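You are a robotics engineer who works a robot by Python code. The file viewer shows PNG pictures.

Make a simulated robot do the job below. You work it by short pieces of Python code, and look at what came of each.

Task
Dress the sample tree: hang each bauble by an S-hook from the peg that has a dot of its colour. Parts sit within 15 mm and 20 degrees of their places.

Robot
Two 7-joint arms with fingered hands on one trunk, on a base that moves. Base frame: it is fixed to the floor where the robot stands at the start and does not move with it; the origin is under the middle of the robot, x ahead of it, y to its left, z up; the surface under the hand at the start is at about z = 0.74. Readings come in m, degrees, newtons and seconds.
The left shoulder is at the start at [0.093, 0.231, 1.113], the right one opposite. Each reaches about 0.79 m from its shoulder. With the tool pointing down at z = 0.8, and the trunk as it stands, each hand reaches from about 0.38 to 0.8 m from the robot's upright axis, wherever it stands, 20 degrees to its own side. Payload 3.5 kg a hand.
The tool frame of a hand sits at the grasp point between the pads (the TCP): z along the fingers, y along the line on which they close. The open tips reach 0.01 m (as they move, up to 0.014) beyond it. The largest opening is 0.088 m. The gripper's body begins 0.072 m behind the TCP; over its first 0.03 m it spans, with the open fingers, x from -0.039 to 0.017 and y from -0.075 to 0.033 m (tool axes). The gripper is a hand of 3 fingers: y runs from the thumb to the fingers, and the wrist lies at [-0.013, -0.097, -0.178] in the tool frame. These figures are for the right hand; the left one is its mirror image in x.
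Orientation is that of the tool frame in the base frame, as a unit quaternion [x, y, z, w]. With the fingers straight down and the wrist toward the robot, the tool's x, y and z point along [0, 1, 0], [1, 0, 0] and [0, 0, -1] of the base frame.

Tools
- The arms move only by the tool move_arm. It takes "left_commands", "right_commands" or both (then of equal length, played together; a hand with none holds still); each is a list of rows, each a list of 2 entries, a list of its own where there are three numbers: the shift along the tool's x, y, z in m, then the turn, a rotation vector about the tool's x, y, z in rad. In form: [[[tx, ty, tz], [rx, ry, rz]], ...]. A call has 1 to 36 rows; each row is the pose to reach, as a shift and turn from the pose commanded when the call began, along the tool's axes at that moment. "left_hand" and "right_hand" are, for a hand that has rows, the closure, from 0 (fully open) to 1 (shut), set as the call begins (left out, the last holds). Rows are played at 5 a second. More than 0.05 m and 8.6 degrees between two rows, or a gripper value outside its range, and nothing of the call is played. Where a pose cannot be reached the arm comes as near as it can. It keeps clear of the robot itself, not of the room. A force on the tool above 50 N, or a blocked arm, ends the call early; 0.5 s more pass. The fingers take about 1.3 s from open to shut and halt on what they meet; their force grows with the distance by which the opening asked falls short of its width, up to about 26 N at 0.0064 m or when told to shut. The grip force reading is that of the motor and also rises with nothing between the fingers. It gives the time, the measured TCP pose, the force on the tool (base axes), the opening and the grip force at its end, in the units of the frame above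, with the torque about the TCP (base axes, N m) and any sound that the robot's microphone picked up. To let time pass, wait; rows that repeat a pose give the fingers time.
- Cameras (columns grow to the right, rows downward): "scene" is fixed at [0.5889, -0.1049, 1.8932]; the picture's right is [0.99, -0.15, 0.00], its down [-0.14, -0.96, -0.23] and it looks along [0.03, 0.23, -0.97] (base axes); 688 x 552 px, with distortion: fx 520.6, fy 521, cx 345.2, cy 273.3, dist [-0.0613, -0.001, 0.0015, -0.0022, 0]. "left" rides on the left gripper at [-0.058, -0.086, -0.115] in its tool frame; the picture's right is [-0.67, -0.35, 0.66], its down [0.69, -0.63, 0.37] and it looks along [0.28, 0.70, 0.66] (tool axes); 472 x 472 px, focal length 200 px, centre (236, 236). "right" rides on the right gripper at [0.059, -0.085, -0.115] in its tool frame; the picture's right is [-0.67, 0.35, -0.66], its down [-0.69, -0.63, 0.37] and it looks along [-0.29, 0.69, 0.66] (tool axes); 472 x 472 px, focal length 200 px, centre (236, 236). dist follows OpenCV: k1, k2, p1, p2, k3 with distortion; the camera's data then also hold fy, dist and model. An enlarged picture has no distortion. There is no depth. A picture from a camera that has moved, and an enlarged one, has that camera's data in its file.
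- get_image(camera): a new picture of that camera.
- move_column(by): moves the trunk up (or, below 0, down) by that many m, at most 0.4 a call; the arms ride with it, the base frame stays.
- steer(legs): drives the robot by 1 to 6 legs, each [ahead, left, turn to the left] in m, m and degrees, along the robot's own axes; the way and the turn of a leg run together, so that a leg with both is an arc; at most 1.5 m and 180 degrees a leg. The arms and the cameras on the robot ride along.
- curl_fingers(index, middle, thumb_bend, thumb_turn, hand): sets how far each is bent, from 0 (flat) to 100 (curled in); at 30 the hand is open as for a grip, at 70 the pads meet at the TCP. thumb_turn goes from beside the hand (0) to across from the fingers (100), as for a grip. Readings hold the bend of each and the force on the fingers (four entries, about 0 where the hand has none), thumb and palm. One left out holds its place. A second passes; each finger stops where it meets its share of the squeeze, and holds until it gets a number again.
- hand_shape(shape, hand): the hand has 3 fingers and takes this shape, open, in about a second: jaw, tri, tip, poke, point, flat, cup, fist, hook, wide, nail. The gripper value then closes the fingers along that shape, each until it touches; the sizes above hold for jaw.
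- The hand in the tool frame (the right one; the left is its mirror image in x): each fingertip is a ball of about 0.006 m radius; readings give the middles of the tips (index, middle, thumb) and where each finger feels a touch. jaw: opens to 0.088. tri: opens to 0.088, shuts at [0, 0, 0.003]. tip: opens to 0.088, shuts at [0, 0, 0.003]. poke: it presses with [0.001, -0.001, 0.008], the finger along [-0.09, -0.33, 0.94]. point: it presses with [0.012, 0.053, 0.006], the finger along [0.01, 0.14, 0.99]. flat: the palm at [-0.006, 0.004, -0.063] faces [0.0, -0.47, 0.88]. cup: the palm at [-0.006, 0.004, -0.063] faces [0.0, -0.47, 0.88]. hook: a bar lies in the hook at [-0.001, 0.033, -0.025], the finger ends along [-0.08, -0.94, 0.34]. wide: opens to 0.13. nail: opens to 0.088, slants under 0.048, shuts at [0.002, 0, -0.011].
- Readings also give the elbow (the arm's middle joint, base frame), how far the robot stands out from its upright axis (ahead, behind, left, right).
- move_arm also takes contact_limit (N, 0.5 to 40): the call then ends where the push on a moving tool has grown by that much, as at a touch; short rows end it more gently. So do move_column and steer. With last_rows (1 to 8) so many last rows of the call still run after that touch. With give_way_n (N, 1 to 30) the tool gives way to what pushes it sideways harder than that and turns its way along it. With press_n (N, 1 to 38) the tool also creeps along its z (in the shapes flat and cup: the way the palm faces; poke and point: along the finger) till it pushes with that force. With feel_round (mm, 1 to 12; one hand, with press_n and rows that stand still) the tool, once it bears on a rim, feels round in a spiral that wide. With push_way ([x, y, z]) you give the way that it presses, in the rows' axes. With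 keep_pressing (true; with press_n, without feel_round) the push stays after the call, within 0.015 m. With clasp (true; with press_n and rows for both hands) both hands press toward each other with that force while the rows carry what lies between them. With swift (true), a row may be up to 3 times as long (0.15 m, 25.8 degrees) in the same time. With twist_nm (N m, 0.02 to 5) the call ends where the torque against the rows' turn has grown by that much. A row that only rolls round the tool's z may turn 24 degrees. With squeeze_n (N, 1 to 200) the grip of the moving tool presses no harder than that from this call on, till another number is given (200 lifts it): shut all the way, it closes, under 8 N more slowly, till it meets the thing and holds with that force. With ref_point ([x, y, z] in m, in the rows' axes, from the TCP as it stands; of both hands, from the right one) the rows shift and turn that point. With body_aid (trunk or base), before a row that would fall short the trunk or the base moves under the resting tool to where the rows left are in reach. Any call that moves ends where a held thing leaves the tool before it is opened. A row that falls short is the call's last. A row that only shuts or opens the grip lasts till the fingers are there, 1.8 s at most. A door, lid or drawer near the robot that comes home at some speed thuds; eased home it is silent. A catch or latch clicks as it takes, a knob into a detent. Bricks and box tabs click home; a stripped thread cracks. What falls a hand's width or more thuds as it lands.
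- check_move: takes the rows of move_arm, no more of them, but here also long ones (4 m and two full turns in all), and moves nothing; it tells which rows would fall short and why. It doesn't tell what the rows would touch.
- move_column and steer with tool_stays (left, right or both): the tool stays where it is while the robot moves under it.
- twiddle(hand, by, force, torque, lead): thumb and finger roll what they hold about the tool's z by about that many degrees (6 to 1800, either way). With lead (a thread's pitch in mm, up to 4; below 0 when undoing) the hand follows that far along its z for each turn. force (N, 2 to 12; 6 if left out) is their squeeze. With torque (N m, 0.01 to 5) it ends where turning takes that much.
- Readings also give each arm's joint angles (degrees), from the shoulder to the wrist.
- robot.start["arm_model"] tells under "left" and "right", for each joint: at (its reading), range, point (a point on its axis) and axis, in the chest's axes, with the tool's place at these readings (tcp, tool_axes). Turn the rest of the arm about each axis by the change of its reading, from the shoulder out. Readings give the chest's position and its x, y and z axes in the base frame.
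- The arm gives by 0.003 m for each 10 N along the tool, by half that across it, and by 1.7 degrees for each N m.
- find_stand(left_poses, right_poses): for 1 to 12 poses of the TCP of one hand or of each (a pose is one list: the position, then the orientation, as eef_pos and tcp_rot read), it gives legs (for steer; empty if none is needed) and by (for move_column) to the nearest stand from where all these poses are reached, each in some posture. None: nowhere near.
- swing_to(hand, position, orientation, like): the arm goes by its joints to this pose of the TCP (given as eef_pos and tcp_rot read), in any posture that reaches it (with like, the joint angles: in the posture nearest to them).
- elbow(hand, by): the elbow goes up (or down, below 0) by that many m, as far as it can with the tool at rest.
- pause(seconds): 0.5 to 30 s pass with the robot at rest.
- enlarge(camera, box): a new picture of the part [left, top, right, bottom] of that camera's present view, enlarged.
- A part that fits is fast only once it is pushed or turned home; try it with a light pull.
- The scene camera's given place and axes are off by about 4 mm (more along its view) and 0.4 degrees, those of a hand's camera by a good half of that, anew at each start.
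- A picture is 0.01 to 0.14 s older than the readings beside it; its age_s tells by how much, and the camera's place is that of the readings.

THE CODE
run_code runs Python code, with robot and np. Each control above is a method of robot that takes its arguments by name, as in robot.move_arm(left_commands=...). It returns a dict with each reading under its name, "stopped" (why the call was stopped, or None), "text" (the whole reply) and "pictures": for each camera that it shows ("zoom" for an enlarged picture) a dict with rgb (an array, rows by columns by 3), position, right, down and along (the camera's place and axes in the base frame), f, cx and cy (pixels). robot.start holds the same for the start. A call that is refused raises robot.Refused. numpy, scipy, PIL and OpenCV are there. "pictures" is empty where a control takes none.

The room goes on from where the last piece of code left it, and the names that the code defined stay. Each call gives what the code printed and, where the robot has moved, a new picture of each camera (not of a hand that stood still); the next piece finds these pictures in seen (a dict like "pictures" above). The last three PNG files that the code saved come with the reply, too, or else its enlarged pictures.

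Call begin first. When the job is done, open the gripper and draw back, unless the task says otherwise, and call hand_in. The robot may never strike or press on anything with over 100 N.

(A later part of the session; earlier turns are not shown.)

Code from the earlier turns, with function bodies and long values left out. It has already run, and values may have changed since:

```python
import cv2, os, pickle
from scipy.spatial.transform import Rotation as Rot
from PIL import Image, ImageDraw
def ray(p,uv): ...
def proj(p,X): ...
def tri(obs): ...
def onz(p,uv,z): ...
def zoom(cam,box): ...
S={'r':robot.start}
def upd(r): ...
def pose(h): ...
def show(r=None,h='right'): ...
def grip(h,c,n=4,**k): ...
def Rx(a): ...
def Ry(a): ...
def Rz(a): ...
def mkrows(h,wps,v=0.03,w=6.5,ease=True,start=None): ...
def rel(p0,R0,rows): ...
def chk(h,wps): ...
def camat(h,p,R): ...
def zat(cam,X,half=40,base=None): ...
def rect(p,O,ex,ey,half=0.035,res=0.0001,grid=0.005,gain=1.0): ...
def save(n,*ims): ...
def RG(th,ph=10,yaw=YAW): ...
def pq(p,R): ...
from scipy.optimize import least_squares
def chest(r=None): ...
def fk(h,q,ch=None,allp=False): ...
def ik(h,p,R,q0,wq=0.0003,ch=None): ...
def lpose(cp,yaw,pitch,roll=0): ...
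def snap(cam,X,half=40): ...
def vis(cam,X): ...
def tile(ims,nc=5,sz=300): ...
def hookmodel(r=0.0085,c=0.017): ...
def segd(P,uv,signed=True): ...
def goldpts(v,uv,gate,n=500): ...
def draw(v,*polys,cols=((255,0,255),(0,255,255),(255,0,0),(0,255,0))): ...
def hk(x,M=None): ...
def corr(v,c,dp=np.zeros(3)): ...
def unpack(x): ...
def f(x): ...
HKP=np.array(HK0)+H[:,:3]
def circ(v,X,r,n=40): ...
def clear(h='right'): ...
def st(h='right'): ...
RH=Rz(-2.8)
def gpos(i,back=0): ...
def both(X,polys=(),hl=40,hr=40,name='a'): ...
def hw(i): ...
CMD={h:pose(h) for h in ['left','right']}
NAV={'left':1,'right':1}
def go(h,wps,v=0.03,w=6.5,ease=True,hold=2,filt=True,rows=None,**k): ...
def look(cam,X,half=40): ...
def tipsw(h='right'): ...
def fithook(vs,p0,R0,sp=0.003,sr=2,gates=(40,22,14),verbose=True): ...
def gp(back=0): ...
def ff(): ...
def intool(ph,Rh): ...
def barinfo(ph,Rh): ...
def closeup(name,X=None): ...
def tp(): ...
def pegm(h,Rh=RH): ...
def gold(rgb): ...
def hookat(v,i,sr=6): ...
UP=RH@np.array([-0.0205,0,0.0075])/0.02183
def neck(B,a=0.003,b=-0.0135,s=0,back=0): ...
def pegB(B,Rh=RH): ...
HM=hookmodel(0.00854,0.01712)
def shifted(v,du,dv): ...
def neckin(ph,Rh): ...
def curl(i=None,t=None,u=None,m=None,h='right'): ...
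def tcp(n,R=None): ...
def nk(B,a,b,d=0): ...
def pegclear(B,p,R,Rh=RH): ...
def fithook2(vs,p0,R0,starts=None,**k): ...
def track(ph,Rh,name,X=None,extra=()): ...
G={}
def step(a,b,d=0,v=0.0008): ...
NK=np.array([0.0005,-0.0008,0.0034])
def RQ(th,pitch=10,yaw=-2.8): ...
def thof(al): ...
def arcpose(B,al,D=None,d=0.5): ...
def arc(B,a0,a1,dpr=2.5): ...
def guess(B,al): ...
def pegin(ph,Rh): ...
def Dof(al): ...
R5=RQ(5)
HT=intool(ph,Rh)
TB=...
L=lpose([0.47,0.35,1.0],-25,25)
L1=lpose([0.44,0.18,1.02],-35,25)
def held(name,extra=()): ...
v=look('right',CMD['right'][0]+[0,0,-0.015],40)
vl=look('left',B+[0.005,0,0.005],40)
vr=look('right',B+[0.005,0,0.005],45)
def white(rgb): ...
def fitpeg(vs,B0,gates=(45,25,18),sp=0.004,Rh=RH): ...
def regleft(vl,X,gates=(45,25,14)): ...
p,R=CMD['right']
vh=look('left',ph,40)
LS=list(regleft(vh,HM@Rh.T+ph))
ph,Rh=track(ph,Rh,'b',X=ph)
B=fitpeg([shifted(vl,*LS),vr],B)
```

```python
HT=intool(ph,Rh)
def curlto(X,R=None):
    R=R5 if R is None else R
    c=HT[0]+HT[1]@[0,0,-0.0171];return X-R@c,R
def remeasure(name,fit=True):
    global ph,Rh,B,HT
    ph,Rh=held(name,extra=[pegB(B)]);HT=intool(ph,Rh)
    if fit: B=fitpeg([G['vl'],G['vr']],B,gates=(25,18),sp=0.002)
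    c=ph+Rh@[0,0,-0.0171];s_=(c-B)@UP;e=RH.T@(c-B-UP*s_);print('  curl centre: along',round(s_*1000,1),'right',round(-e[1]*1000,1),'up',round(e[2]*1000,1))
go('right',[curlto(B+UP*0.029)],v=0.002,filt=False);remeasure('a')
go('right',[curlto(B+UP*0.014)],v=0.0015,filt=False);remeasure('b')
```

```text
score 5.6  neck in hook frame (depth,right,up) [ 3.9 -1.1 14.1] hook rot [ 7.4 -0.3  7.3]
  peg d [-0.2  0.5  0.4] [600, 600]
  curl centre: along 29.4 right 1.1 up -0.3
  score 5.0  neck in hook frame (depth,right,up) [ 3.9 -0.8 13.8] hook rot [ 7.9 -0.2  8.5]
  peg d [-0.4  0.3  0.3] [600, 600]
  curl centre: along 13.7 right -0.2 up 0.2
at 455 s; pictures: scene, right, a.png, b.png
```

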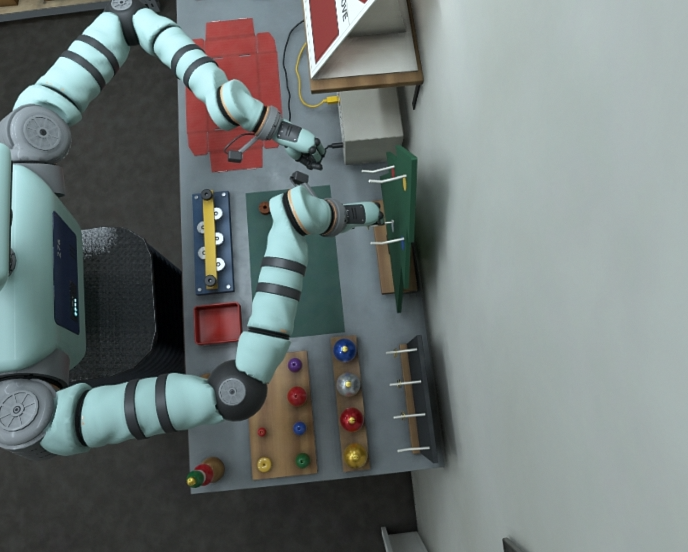

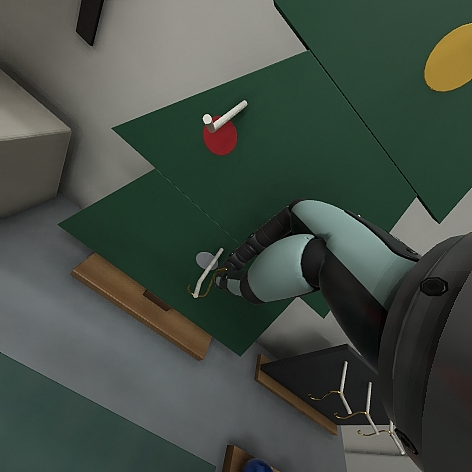

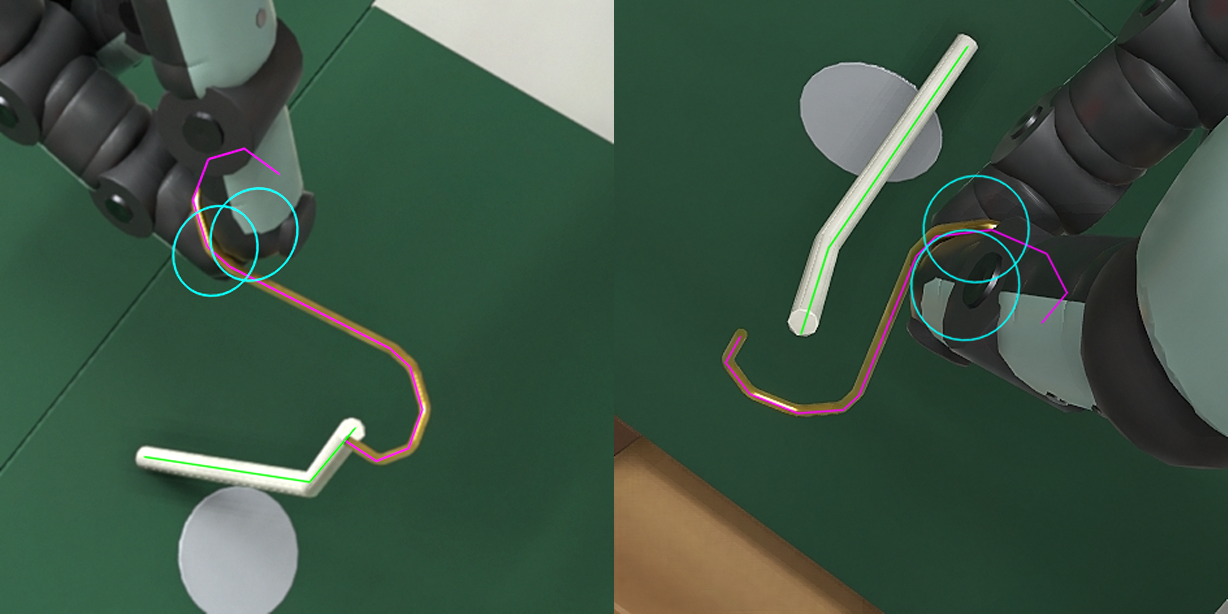

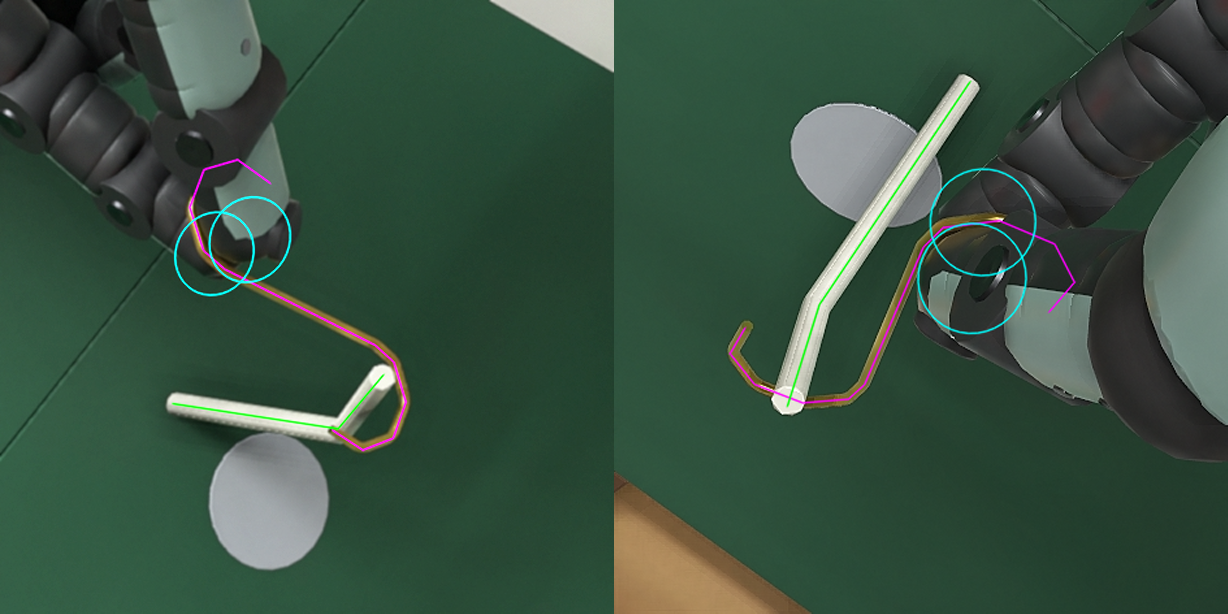

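```python
go('right',[curlto(B)],v=0.0015,filt=False);remeasure('a')
n=CMD['right'][0]+CMD['right'][1]@NK;e=RH.T@(n-B)*1000;print('neck now',e)
DD=float(e[0])
def thof(al): return float(np.interp(al,[0,30,60,90,130,180],[24,15,0,-8,-4,5]))
def Dof(al): return float(np.interp(al,[0,30,60,90,120,150,172],[39,38.3,38,37.5,36.2,34.3,32.5]))
def arc(B,a0,a1,dpr=2.5,d=0.5):
    n=int(np.ceil(abs(a1-a0)/dpr));return go('right',None,rows=[arcpose(B,a,d=d) for a in np.linspace(a0,a1,n+1)[1:]],filt=False)
def guess(B,al,d=0):
    R=RH@Rx(-al-3);n=nk(B,Dof(al)*np.sin(np.radians(al)),-Dof(al)*np.cos(np.radians(al)));return n-R@[0,0,-0.015],R
for a0,a1,nm in [(172,145,'b'),(145,120,'c')]:
    arc(B,a0,a1,d=2.5);tp();st()
    ph,Rh=guess(B,a1);ph,Rh=track(ph,Rh,nm,X=ph,extra=[pegB(B)]);pegin(ph,Rh)
```

```text
score 4.7  neck in hook frame (depth,right,up) [ 3.2 -1.4 14.8] hook rot [7.6 0.  8.1]
  peg d [ 1.2 -0.8 -0.8] [600, 600]
  curl centre: along 0.5 right -0.2 up -0.5
neck now [ 1.2872 -2.4027 30.4117]
  open 0.0 grip 1.3 tips [1.8 4.  2.5] [-0.3 -2.5  2.7] d 6.8 ff [0.0, 0.0, 0.0, 0.1, 0.0, 0.0] None
  elbow [0.4242, -0.0639, 1.0921] q [97.7, 23.3, -69.6, 70.6, 69.0, -92.8, 101.6] clear 0.162 stop None
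  score 5.0  neck in hook frame (depth,right,up) [  2.2  -2.3 -15.6] hook rot [-156.7  -14.9   -2.4]
  peg in hook frame [-0.1  5.1 19.1]
  open 0.0 grip 1.3 tips [1.8 4.  2.5] [-0.3 -2.5  2.7] d 6.8 ff [0.0, 0.1, 0.0, 0.0, 0.1, 0.0] None
  elbow [0.4275, -0.0624, 1.089] q [97.3, 22.9, -70.9, 70.3, 68.9, -95.3, 101.8] clear 0.159 stop None
  score 4.7  neck in hook frame (depth,right,up) [  0.8  -3.  -16.4] hook rot [-134.3  -14.1   -4.6]
  peg in hook frame [-0.8  5.9 19.1]
at 463 s; pictures: scene, right, a.png, b.png, c.png
```

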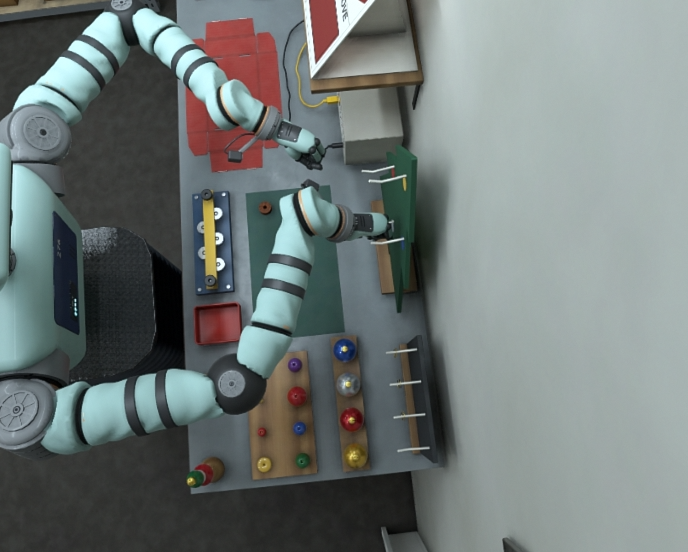

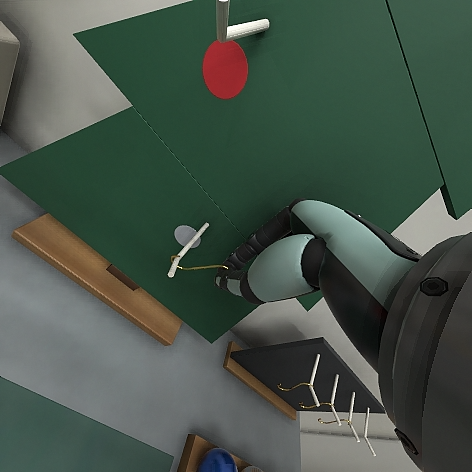

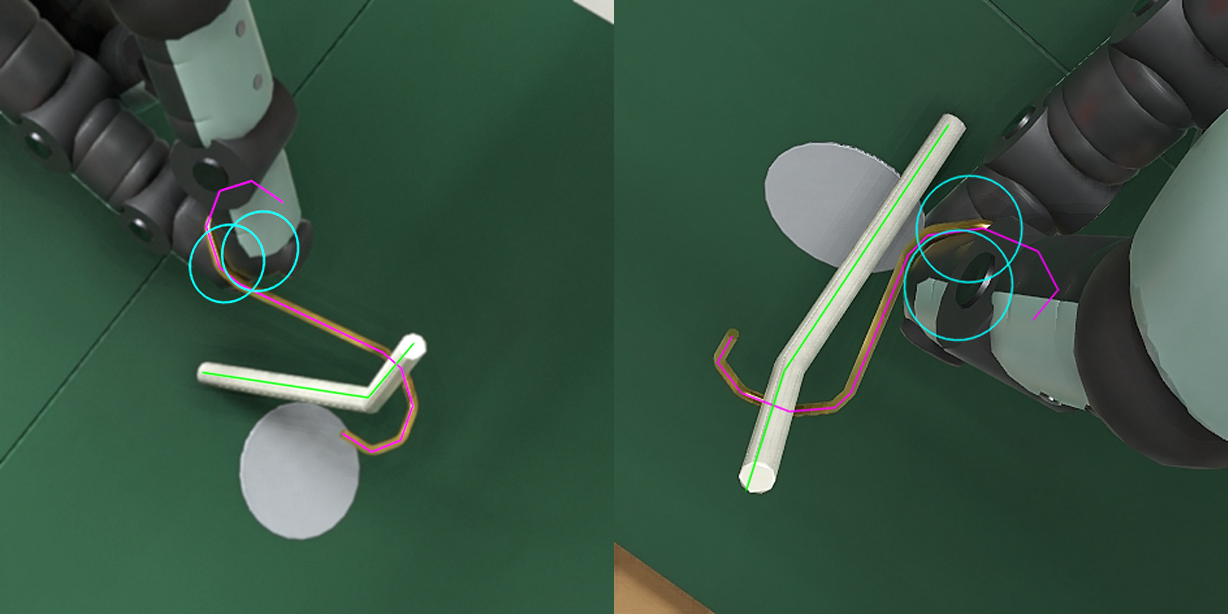

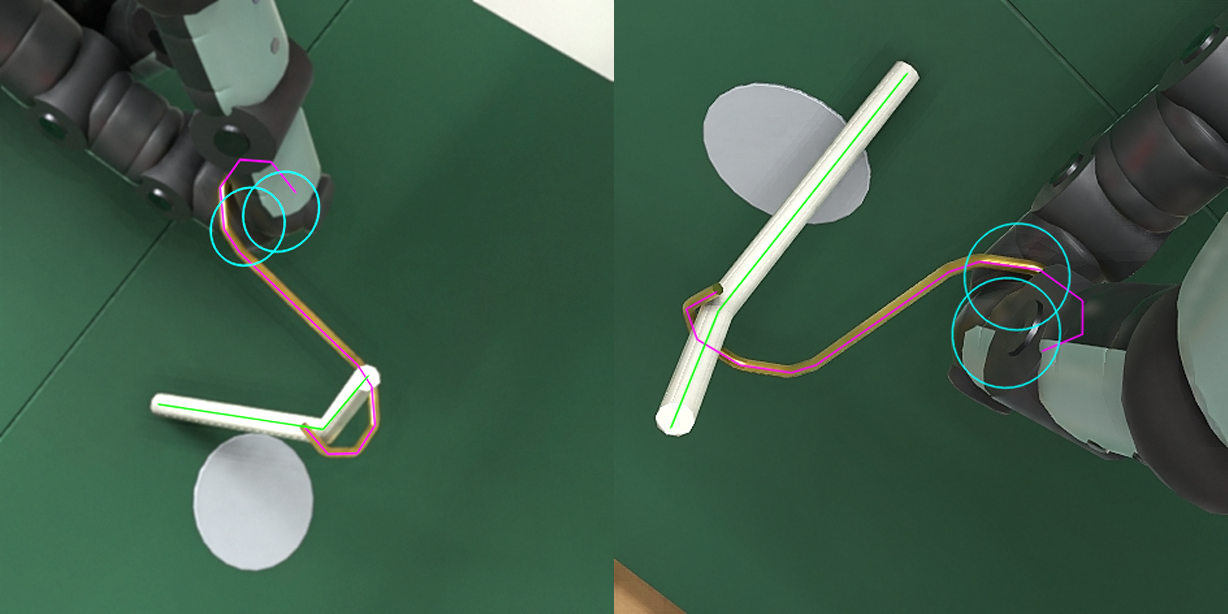

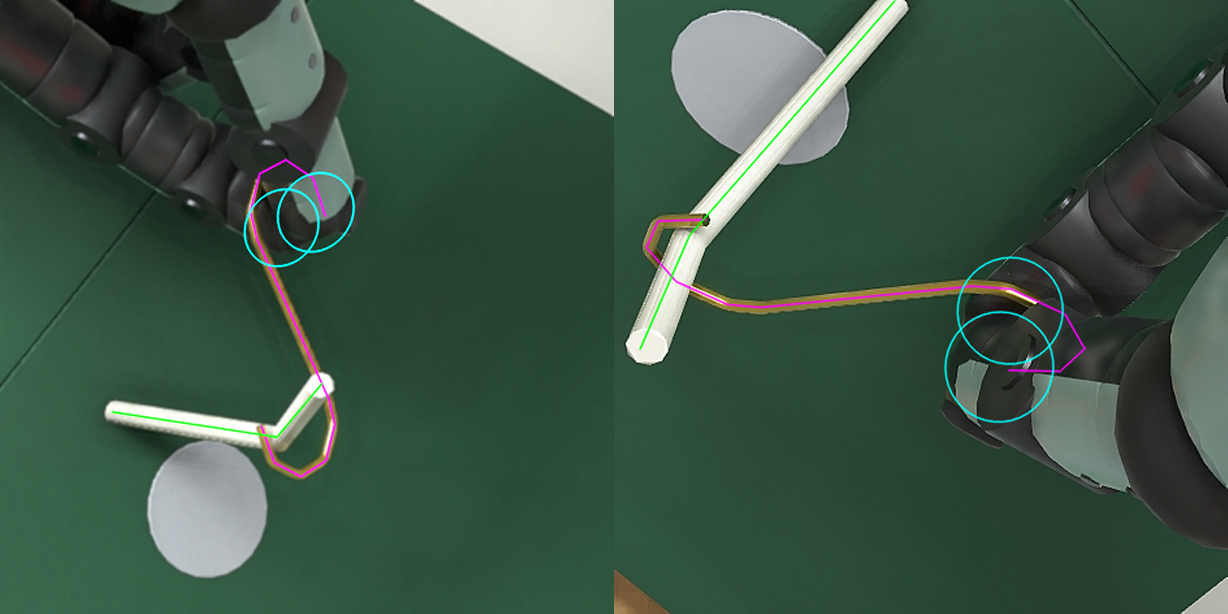

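```python
def Dof(al): return float(np.interp(al,[0,30,60,90,110,120,150,172],[39,38.5,38.6,38.6,38.0,37.0,35.0,32.5]))
for a0,a1,nm in [(120,95,'a'),(95,65,'b'),(65,30,'c')]:
    arc(B,a0,a1,d=2.5);tp();st();print('  F',S['r']['right_contact_force'])
    ph,Rh=guess(B,a1);ph,Rh=track(ph,Rh,nm,X=ph,extra=[pegB(B)]);pegin(ph,Rh)
    if S['r']['stopped']: break
```

```text
open 0.0 grip 1.6 tips [1.8 4.  2.5] [-0.3 -2.5  2.7] d 6.8 ff [0.0, 0.0, 0.1, 0.0, 0.0, 0.1] None
  elbow [0.4277, -0.0621, 1.0836] q [96.5, 22.2, -72.2, 69.7, 68.1, -96.7, 101.8] clear 0.155 stop None
  F [0.0, 0.0, -0.6]
  score 4.5  neck in hook frame (depth,right,up) [  0.2  -2.5 -17.5] hook rot [-107.8  -11.4   -5.5]
  peg in hook frame [-0.9  5.6 20. ]
  open 0.0 grip 1.3 tips [1.6 5.3 3. ] [-0.3 -2.5  2.7] d 8.0 ff [0.1, 0.0, 0.0, 0.1, 0.0, 0.0] None
  elbow [0.4229, -0.0782, 1.0704] q [93.5, 24.5, -72.7, 72.8, 64.0, -89.2, 103.3] clear 0.149 stop None
  F [0.2, 0.5, 0.5]
  score 4.9  neck in hook frame (depth,right,up) [  1.1  -2.5 -18.6] hook rot [-77.1  -9.3  -7.6]
  peg in hook frame [-0.4  5.6 18.9]
  open 0.0 grip 1.9 tips [1.6 5.3 3. ] [-0.3 -2.5  2.7] d 8.0 ff [0.0, 0.1, 0.0, 0.0, 0.0, 0.0] None
  elbow [0.4204, -0.1087, 1.0447] q [86.7, 28.6, -68.9, 77.1, 55.8, -72.1, 103.8] clear 0.135 stop None
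  F [0.4, 0.3, 0.2]
  score 4.8  neck in hook frame (depth,right,up) [  5.4  -3.3 -17.5] hook rot [-43.6  -0.6   2.7]
  peg in hook frame [ 1.5  5.  19.3]
at 472 s; pictures: scene, right, a.png, b.png, c.png
```

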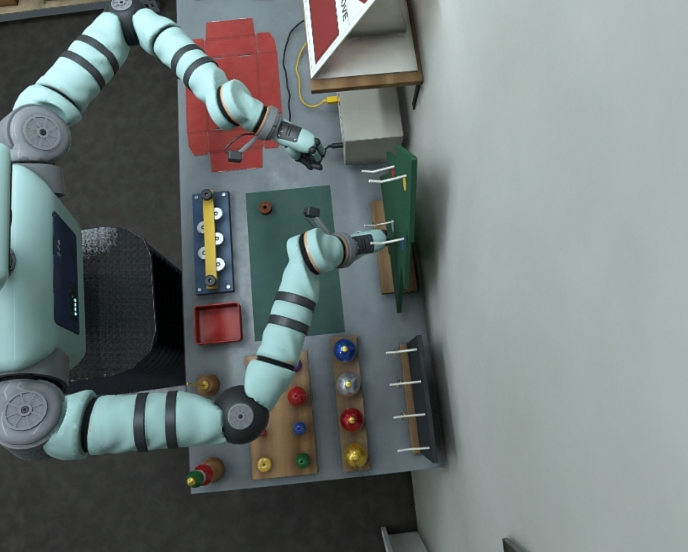

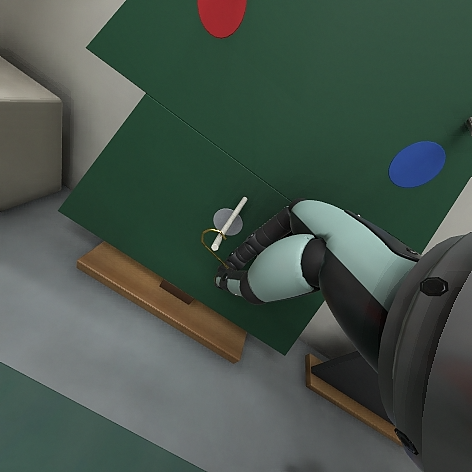

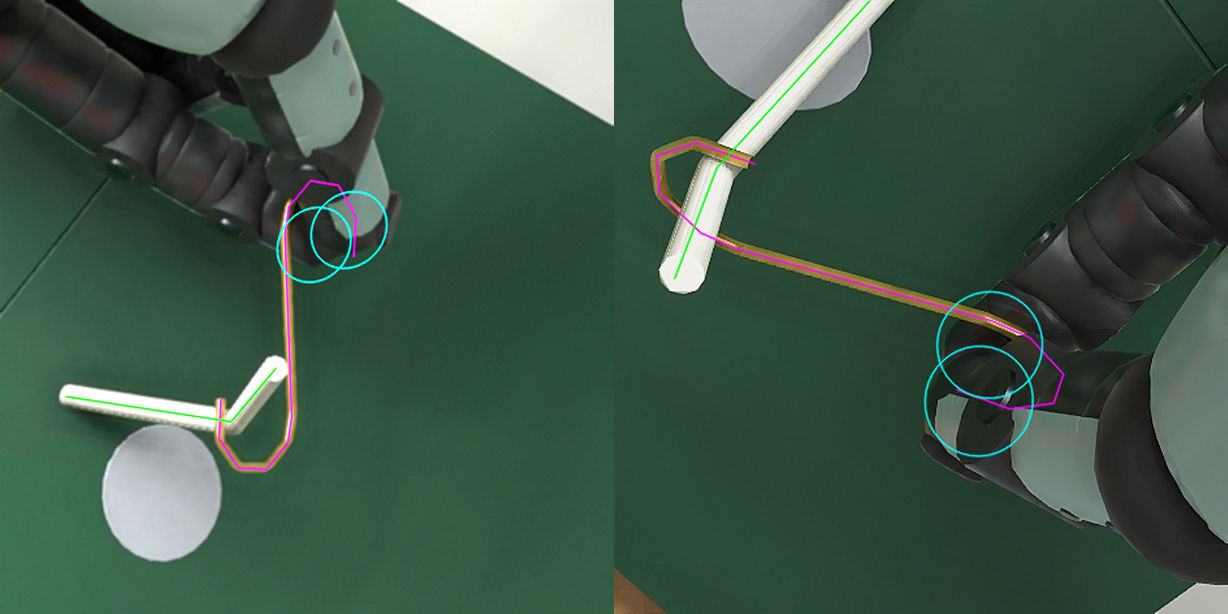

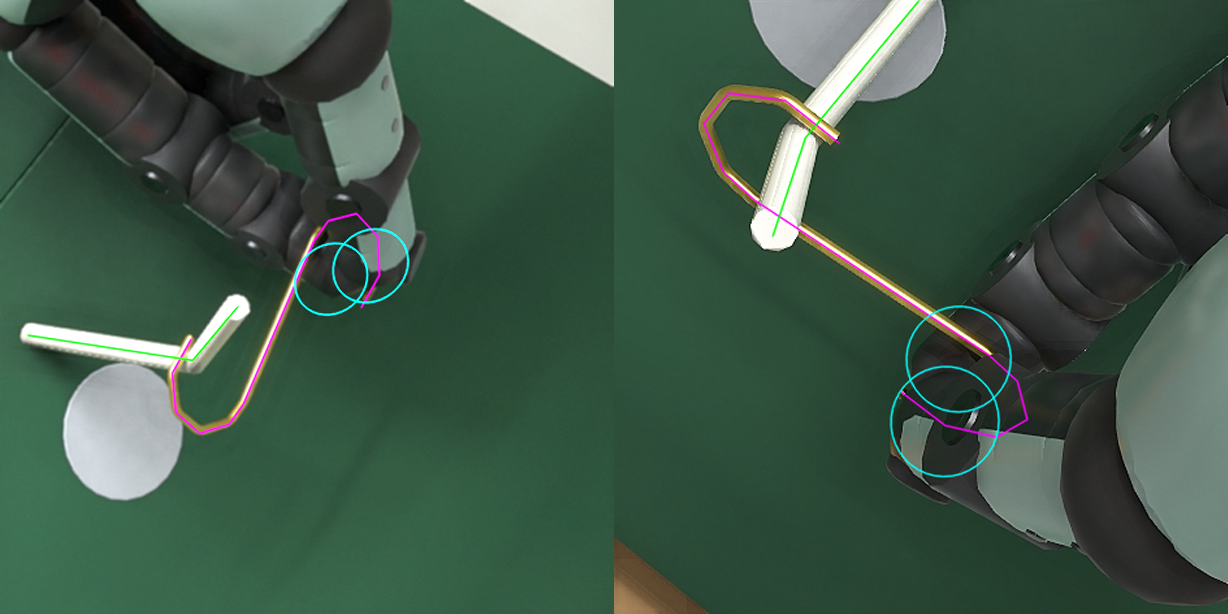

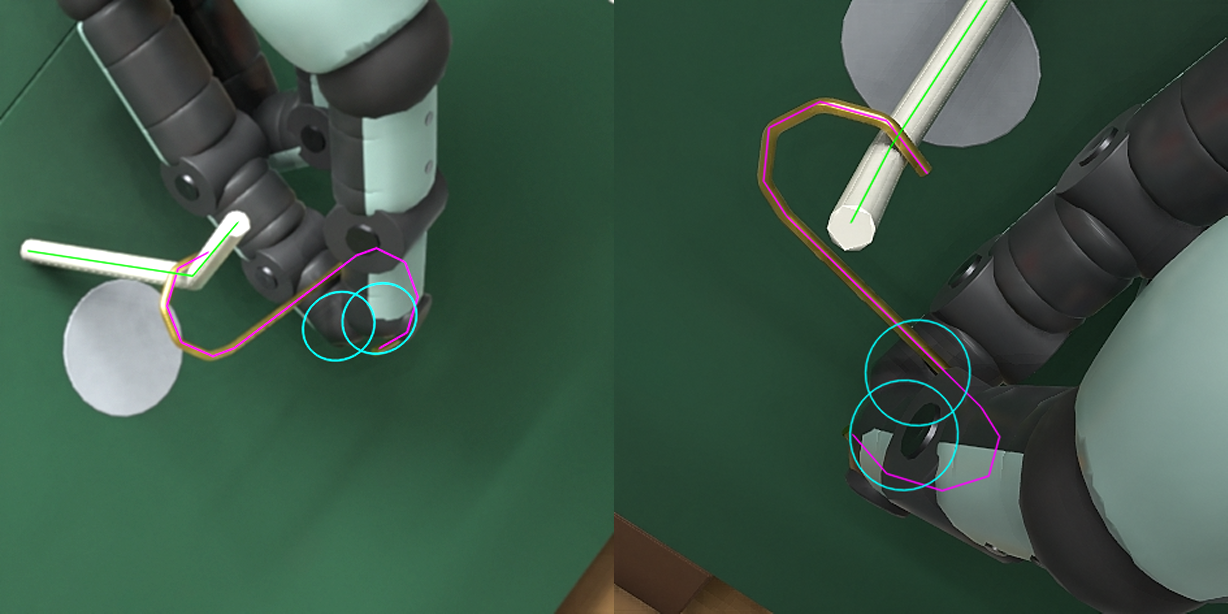

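```python
def Dof(al): return float(np.interp(al,[0,30,60,90,110,120,150,172],[39.6,38.8,38.8,38.8,38.2,37.2,35.2,32.5]))
arc(B,30,0,d=1.5);tp();st()
ph,Rh=guess(B,0);ph,Rh=track(ph,Rh,'a',X=ph,extra=[pegB(B)]);pegin(ph,Rh)
go('right',None,rows=[CMD['right']]*5,filt=False,right_hand=0.85,squeeze_n=5);tp()
ph,Rh=track(ph,Rh,'b',X=ph,extra=[pegB(B)]);pegin(ph,Rh)
```

```text
open 0.0 grip 1.5 tips [1.6 5.3 3. ] [-0.3 -2.5  2.7] d 8.0 ff [0.0, 0.1, 0.0, 0.0, 0.0, 0.0] None
  elbow [0.4148, -0.11, 1.0266] q [83.1, 27.9, -66.8, 77.0, 50.1, -63.0, 105.0] clear 0.123 stop None
  score 5.0  neck in hook frame (depth,right,up) [  1.7  -4.7 -14.8] hook rot [-11.2  -1.2   1.9]
  peg in hook frame [-1.2  2.6 23.2]
  open 0.0116 grip 0.1 tips [ 0.4 11.6  2.4] [ -0.3 -12.8   3. ] d 24.4 ff [0.0, 0.0, 0.0, 0.0, 0.0, 0.1] None
  score 4.7  neck in hook frame (depth,right,up) [  0.1  -4.2 -15.4] hook rot [-11.3  -0.7   1.8]
  peg in hook frame [-1.1  2.7 23.1]
at 477 s; pictures: scene, right, a.png, b.png
```

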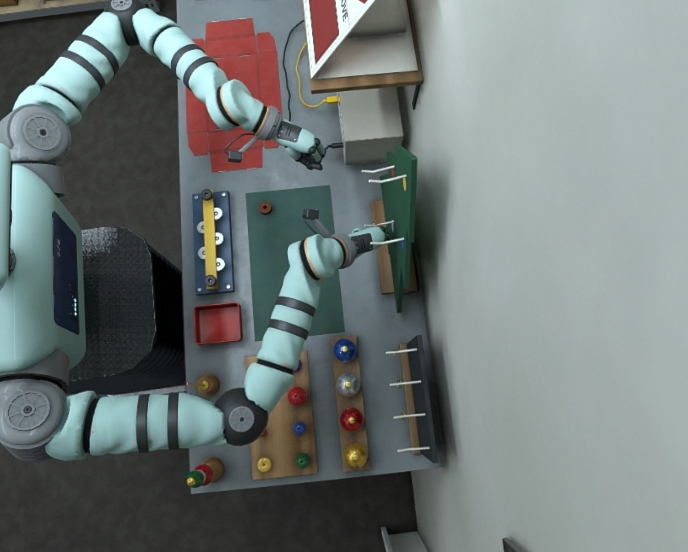

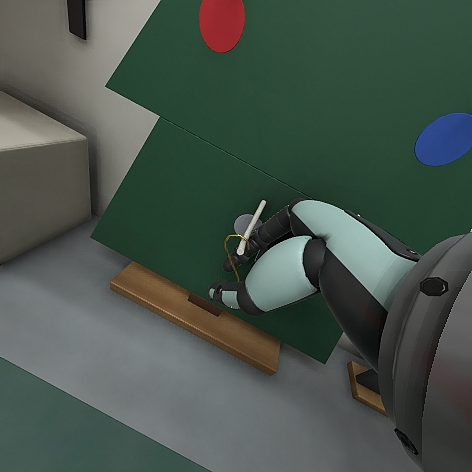

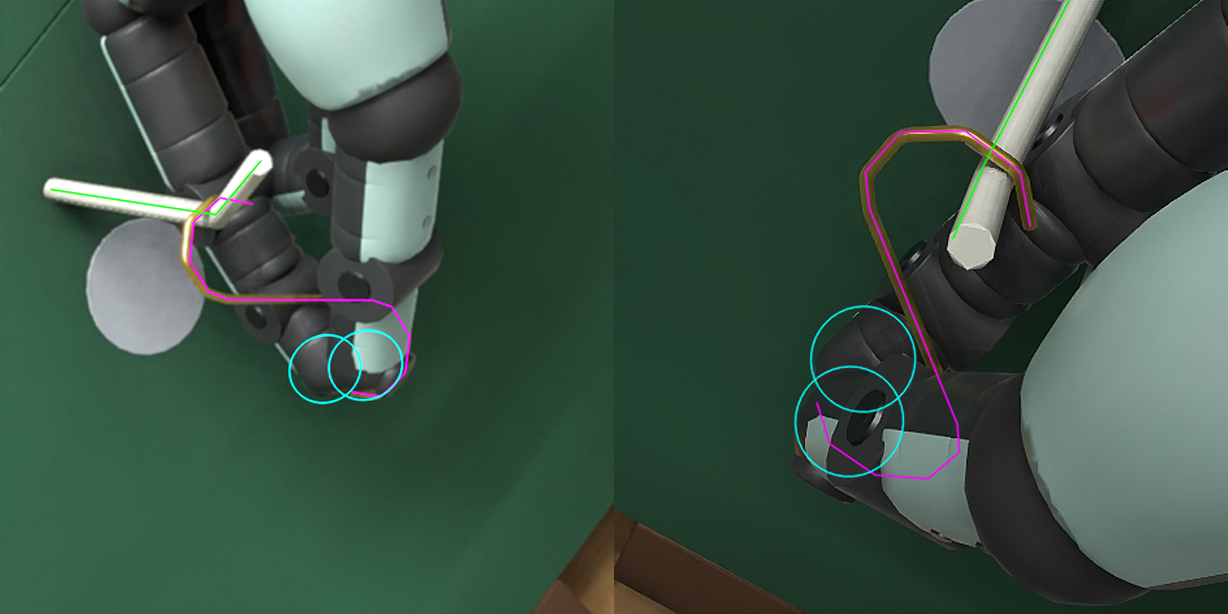

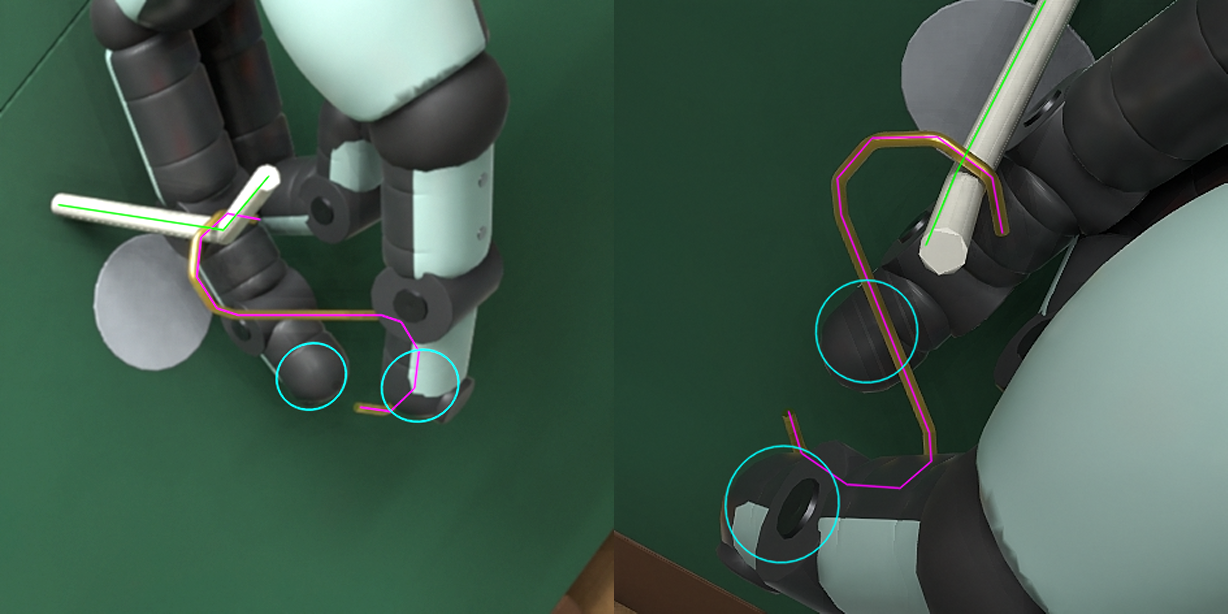

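```python
R24=RQ(24);TB['silver']=B.copy()
go('right',[(tcp(nk(B,28,-38,1.5),R24),R24)],v=0.003,filt=False);tp()
go('right',[(tcp(nk(B,34,-30,-70),R24),R24)],v=0.008);st()
vl=shifted(look('left',ph,40),*LS);vr=look('right',ph,45)
ph,Rh,sc=fithook2([vl,vr],ph,Rh,sp=0.004,sr=12,gates=(45,25,14));pegin(ph,Rh);print(Rot.from_matrix(RH.T@Rh).as_rotvec(degrees=True))
save('a',*[cv2.resize(v['rgb'],None,fx=1.3,fy=1.3,interpolation=cv2.INTER_CUBIC) for v in (vl,vr)])
```

```text
open 0.0116 grip 0.1 tips [ 0.4 11.6  2.4] [ -0.3 -12.8   3. ] d 24.4 ff [0.1, 0.0, 0.0, 0.0, 0.0, 0.1] None
  elbow [0.3998, -0.1691, 1.0237] q [79.0, 38.6, -66.7, 101.7, 50.4, -76.4, 118.4] clear 0.112 stop None
  peg in hook frame [ 0.4  3.4 22.7]
[-10.8119  -1.4245   1.8434]
at 484 s; pictures: scene, right, a.png
```

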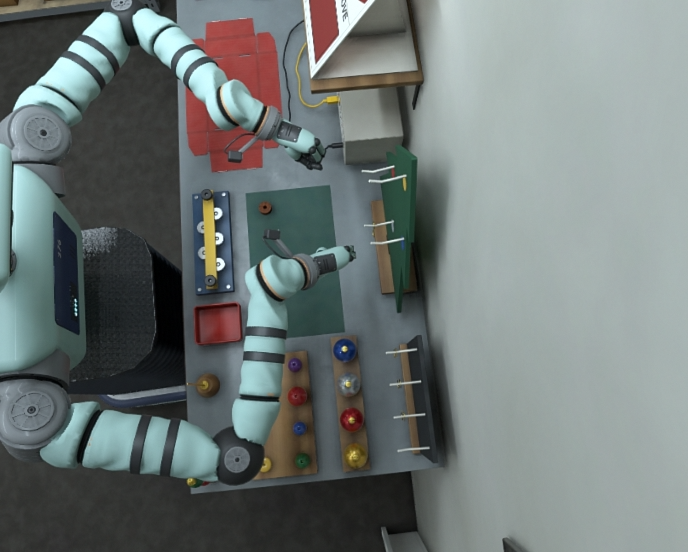

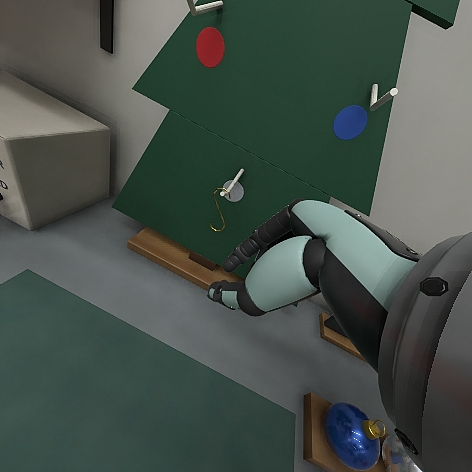

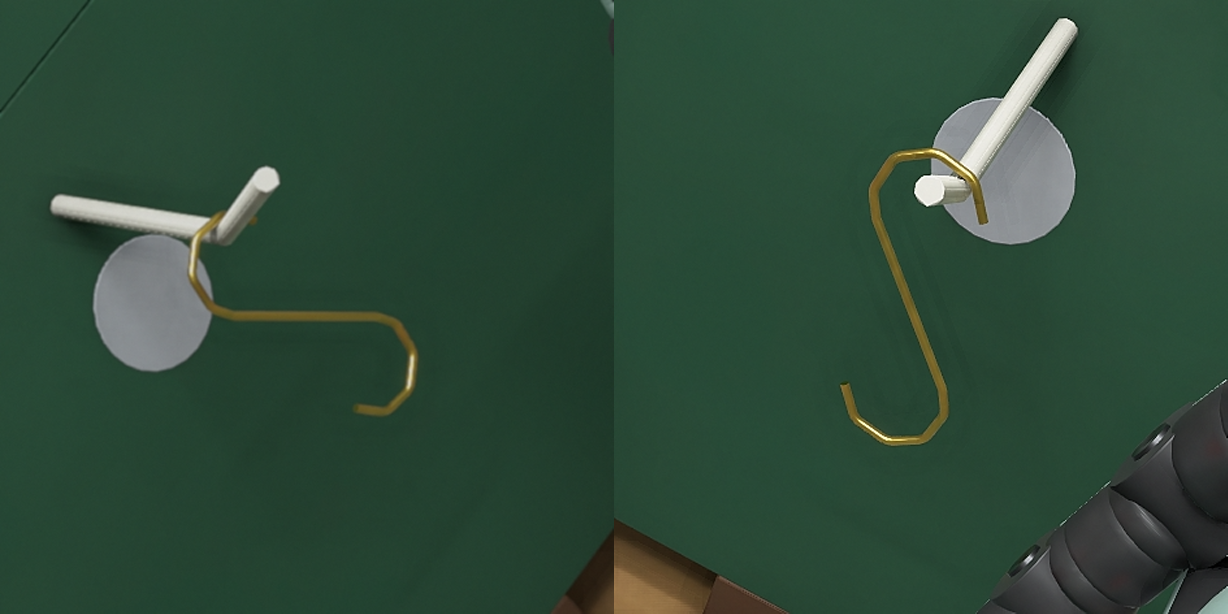

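```python
off=TB['silver']-np.array([0.697,0.2143,0.904])
for k in ['red','yellow','blue']: TB[k]=TB[k]+off
print(TB)
for k in ['red','yellow','blue']:
    b=TB[k];print(k,chk('right',[(tcp(nk(b,3.5,45,-55),R5),R5)]+[arcpose(b,a) for a in [172,130,90,45,0]]).split('\n')[0])
```

```text
{'yellow': array([0.6939, 0.2103, 1.1312]), 'red': array([0.6974, 0.28  , 1.0162]), 'blue': array([0.6904, 0.1427, 1.0162]), 'silver': array([0.6939, 0.2118, 0.9082])}
red every row is in reach
yellow every row is in reach
blue every row is in reach
at 484 s; pictures: scene
```

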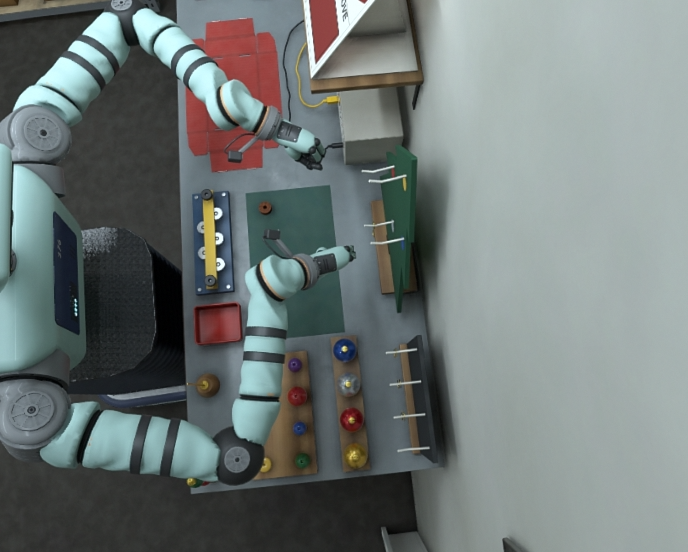

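```python
go('right',[(np.array([0.60,0.0,0.97]),R5),(np.array([0.61,-0.22,0.98]),RQ(15))],v=0.025);st()
go('left',[lpose([0.44,0.14,1.02],-35,25)],v=0.025);st('left')
r=upd(robot.steer(legs=[[0.0,0.06,0]]));print(r['robot x, y, heading'],r['stopped'])
for h in ['left','right']: CMD[h]=pose(h);NAV[h]=1
def settle(hs=('left','right'),n=4):
    for k in range(n):
        for h in hs:
            p,R=CMD[h];go(h,[(p+[0,0,0.003*(-1)**k],R)],v=0.003)
settle()
LR=lpose([0.48,0.10,0.96],-35,25);print(LR[0],proj(camat('left',*LR),HKP[:3]))
print(chk('left',[LR]))
go('left',[LR],v=0.015);st('left')
RB=[HKP[i]+[-0.001,0,0.0227] for i in range(4)]
B=RB[2].copy()
go('right',[(tcp(nk(B,32,50,-25),R24),R24)],v=0.01,w=3);st()
go('right',[(tcp(nk(B,27,3,0),R24),R24)],v=0.004);st()
settle(n=2)
LS=[0,0]
ph,Rh=track(B-[0,0,0.0227],RH,'a',extra=[pegB(B)])
```

```text
elbow [0.2072, -0.3615, 1.1512] q [65.4, 97.8, -53.8, 103.8, 96.9, -43.3, 49.9] clear 0.205 stop None
  elbow [0.3929, 0.4911, 1.0052] q [74.0, 37.3, -53.9, 113.7, 48.9, -76.9, 76.1] clear 0.297 stop None
[0.0278, 0.2215, -0.0] None
[0.6169 0.0749 0.8921] [[275.3121 205.2776]
 [296.5928 172.7024]
 [315.7158 143.3826]]
every row is in reach
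left fingertips at the last pose, as now bent (base frame): [[0.594, 0.085, 0.934], [0.601, 0.096, 0.932], [0.614, 0.058, 0.912]]
  elbow [0.4013, 0.4546, 0.9829] q [77.1, 18.6, -60.6, 87.6, 35.8, -64.6, 72.6] clear 0.262 stop None
  elbow [0.2469, -0.2911, 1.0997] q [60.4, 84.8, -49.9, 80.6, 117.3, -40.7, 21.9] clear 0.157 stop None
  elbow [0.277, -0.2749, 1.0689] q [59.5, 76.4, -49.9, 72.2, 115.4, -39.0, 16.7] clear 0.123 stop None
  score 6.6  neck in hook frame (depth,right,up) [-0.2 27.2 26.7] hook rot [ 0.4  0.1 -1. ]
at 518 s; pictures: scene, right, left, a.png
```

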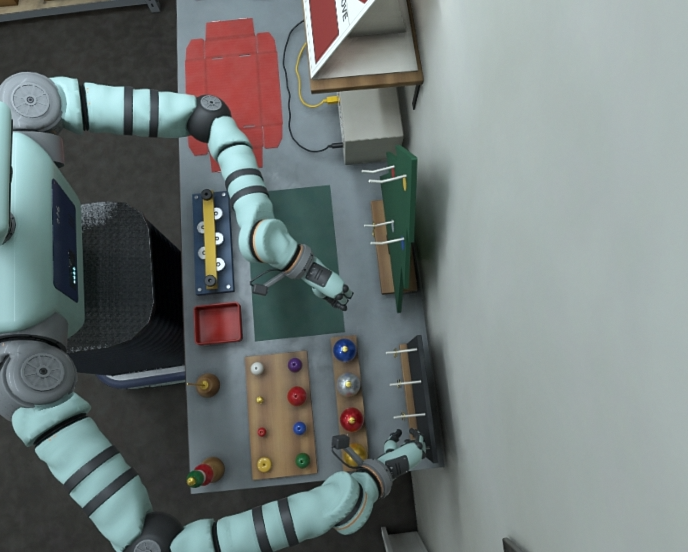

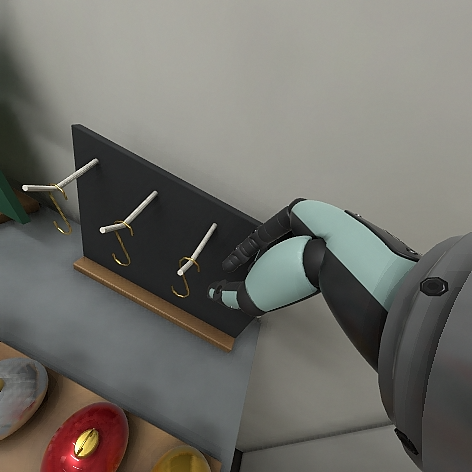

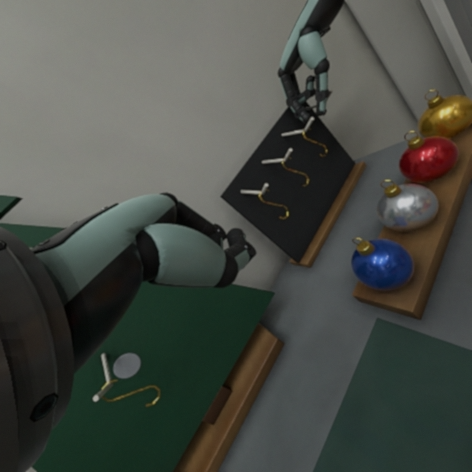

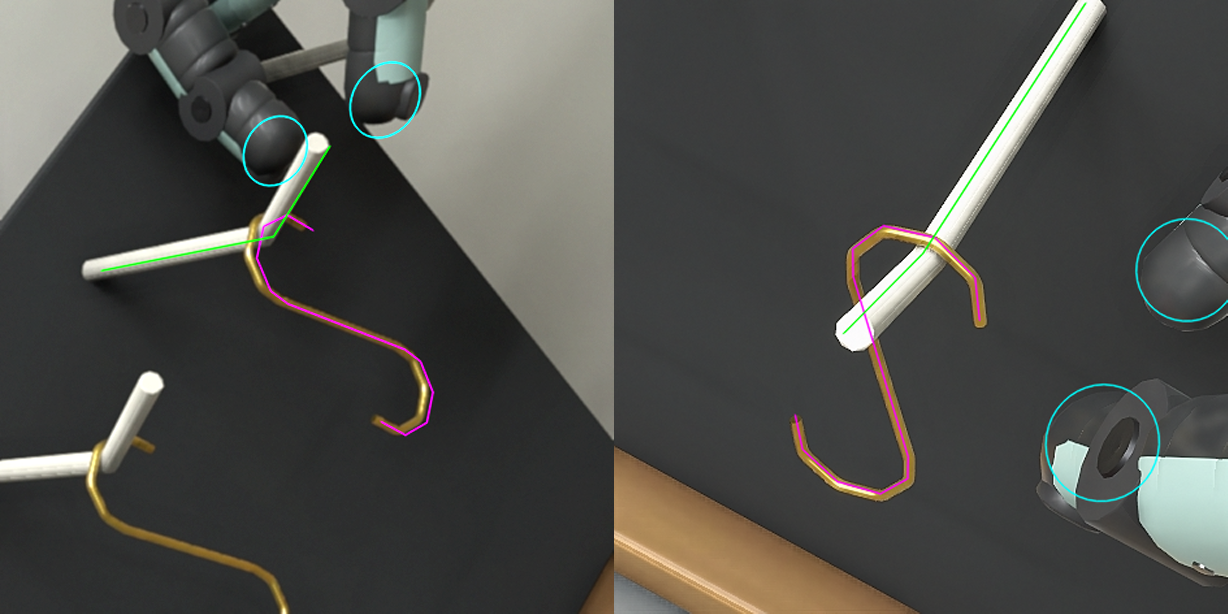

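```python
LS=[-3,-2]
TILES=[]
def tr(label='',X=None):
    global ph,Rh
    ph,Rh=track(ph,Rh,'t',X=ph if X is None else X,extra=[pegB(B)])
    pg=(Rh.T@(B-ph))*[1000,-1000,1000];print('  ',label,'peg in hook',pg.round(1))
    im=np.array(Image.open('t.png'));os.remove('t.png');im=cv2.resize(im,(760,380),interpolation=cv2.INTER_AREA)
    cv2.putText(im,label,(5,20),0,0.7,(255,255,0),2);TILES.append(im);return pg
def flush(name='a'):
    ims=TILES[:]
    if len(ims)%2: ims.append(np.zeros_like(ims[0]))
    Image.fromarray(np.vstack([np.hstack(ims[i:i+2]) for i in range(0,len(ims),2)])).save(name+'.png');TILES.clear()
def ok(): return not S['r']['stopped'] and max(S['r']['right_finger forces'])<0.8
def ring():
    global ph,Rh,B
    tr('start');B=ph+Rh@[0,0,0.02566]-[0,0,0.0029]
    c=RH.T@(ph+Rh@[0,0,-0.0171]-B)*1000
    go('right',[(tcp(nk(B,14,-22,0.5),R24),R24),(tcp(nk(B,-c[1],c[2],c[0]+0.5),R24),R24)],v=0.002,ease=False,filt=False,contact_limit=3);tp();st()
    if not ok(): return False
    tr('open');t=tipsw();e=(Rh.T@((t[0]+t[2])/2-ph))*[1000,-1000,1000]
    if abs(e[1])>2.5 or abs(e[2]+17)>2.5: print('misaligned');return False
    go('right',None,rows=[CMD['right']]*6,filt=False,right_hand=1.0,squeeze_n=1.5);tp()
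    tr('shut');t=np.array(S['r']['right_fingertips']);return np.linalg.norm(t[0]-t[2])<0.0118
def swingup():
    global ph,Rh,Dof
    Dof=lambda al: float(np.interp(al,[0,30,60,90,120,150,175],[39.6,38.6,39.0,38.8,37.3,35.3,33.5]))
    for a0,a1 in [(0,35),(35,70),(70,105),(105,140),(140,175)]:
        arc(B,a0,a1);tp()
        ph,Rh=guess(B,a1+2);pg=tr(str(a1))
        if not ok() or (a1<150 and (pg[2]<17.5 or pg[2]>24.5)): print('check');return False
    st();return True
if ring(): print('up',swingup())
flush()
```

```text
score 5.4  neck in hook frame (depth,right,up) [ 0.  27.2 27. ] hook rot [ 0.5  0.  -1.4]
   start peg in hook [-0.7 -0.5 23.3]
  open 0.0117 grip 0.2 tips [ 0.4 11.6  2.4] [ -0.3 -12.8   3. ] d 24.4 ff [0.0, 0.0, 0.0, 0.1, 0.1, 0.1] None
  elbow [0.2814, -0.2692, 1.0529] q [58.5, 72.5, -53.9, 72.8, 108.8, -32.1, 18.9] clear 0.101 stop None
  score 5.5  neck in hook frame (depth,right,up) [  0.6   0.8 -16.7] hook rot [ 0.6 -0.1 -0.6]
   open peg in hook [ 0.   0.  22.7]
  open 0.0 grip 1.7 tips [0.5 3.8 4. ] [-0.5 -4.8  2.5] d 8.8 ff [0.0, 0.0, 0.0, 0.0, 0.1, 0.0] None
  score 5.7  neck in hook frame (depth,right,up) [  1.7  -0.2 -17.1] hook rot [-0.7  1.2 -0.5]
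   shut peg in hook [ 0.1  0.1 22.7]
  open 0.0 grip 1.5 tips [0.5 3.8 4. ] [-0.5 -4.8  2.5] d 8.8 ff [0.0, 0.0, 0.0, 0.0, 0.1, 0.0] None
  score 5.3  neck in hook frame (depth,right,up) [  5.   -1.7 -17. ] hook rot [-38.8   5.    0.7]
   35 peg in hook [ 1.1  0.3 21.7]
  open 0.0 grip 1.5 tips [0.5 3.8 4. ] [-0.5 -4.8  2.5] d 8.8 ff [0.0, 0.0, 0.0, 0.0, 0.1, 0.1] None
  score 6.1  neck in hook frame (depth,right,up) [  3.5  -3.6 -18.6] hook rot [-75.8  -2.1  -7. ]
   70 peg in hook [ 1.5  0.3 20.5]
  open 0.0 grip 1.2 tips [1.3 3.2 3.7] [-0.5 -4.8  2.5] d 8.3 ff [0.0, 0.0, 0.2, 0.0, 0.0, 0.1] None
  score 6.2  neck in hook frame (depth,right,up) [  2.   -4.  -17.3] hook rot [-114.9   -8.2   -9.2]
   105 peg in hook [ 0.8  2.6 20.3]
  open 0.0 grip 1.4 tips [1.5 3.1 3. ] [-0.5 -4.8  2.5] d 8.2 ff [0.0, 0.0, 0.0, 0.1, 0.0, 0.0] None
  score 5.8  neck in hook frame (depth,right,up) [ -0.6   2.  -15. ] hook rot [-141.6   -9.5   -0.4]
   140 peg in hook [ 0.5  2.7 21.4]
  open 0.0 grip 1.8 tips [1.5 3.1 3. ] [-0.5 -4.8  2.5] d 8.2 ff [0.1, 0.0, 0.0, 0.1, 0.1, 0.0] None
  score 4.9  neck in hook frame (depth,right,up) [  2.8   1.7 -14.1] hook rot [-161.1   -3.6   -3.1]
   175 peg in hook [ 1.  -6.4 19. ]
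  elbow [0.287, -0.2731, 1.1051] q [73.5, 79.0, -62.1, 85.7, 81.5, -49.6, 52.0] clear 0.156 stop None
up True
at 543 s; pictures: scene, right, a.png
```

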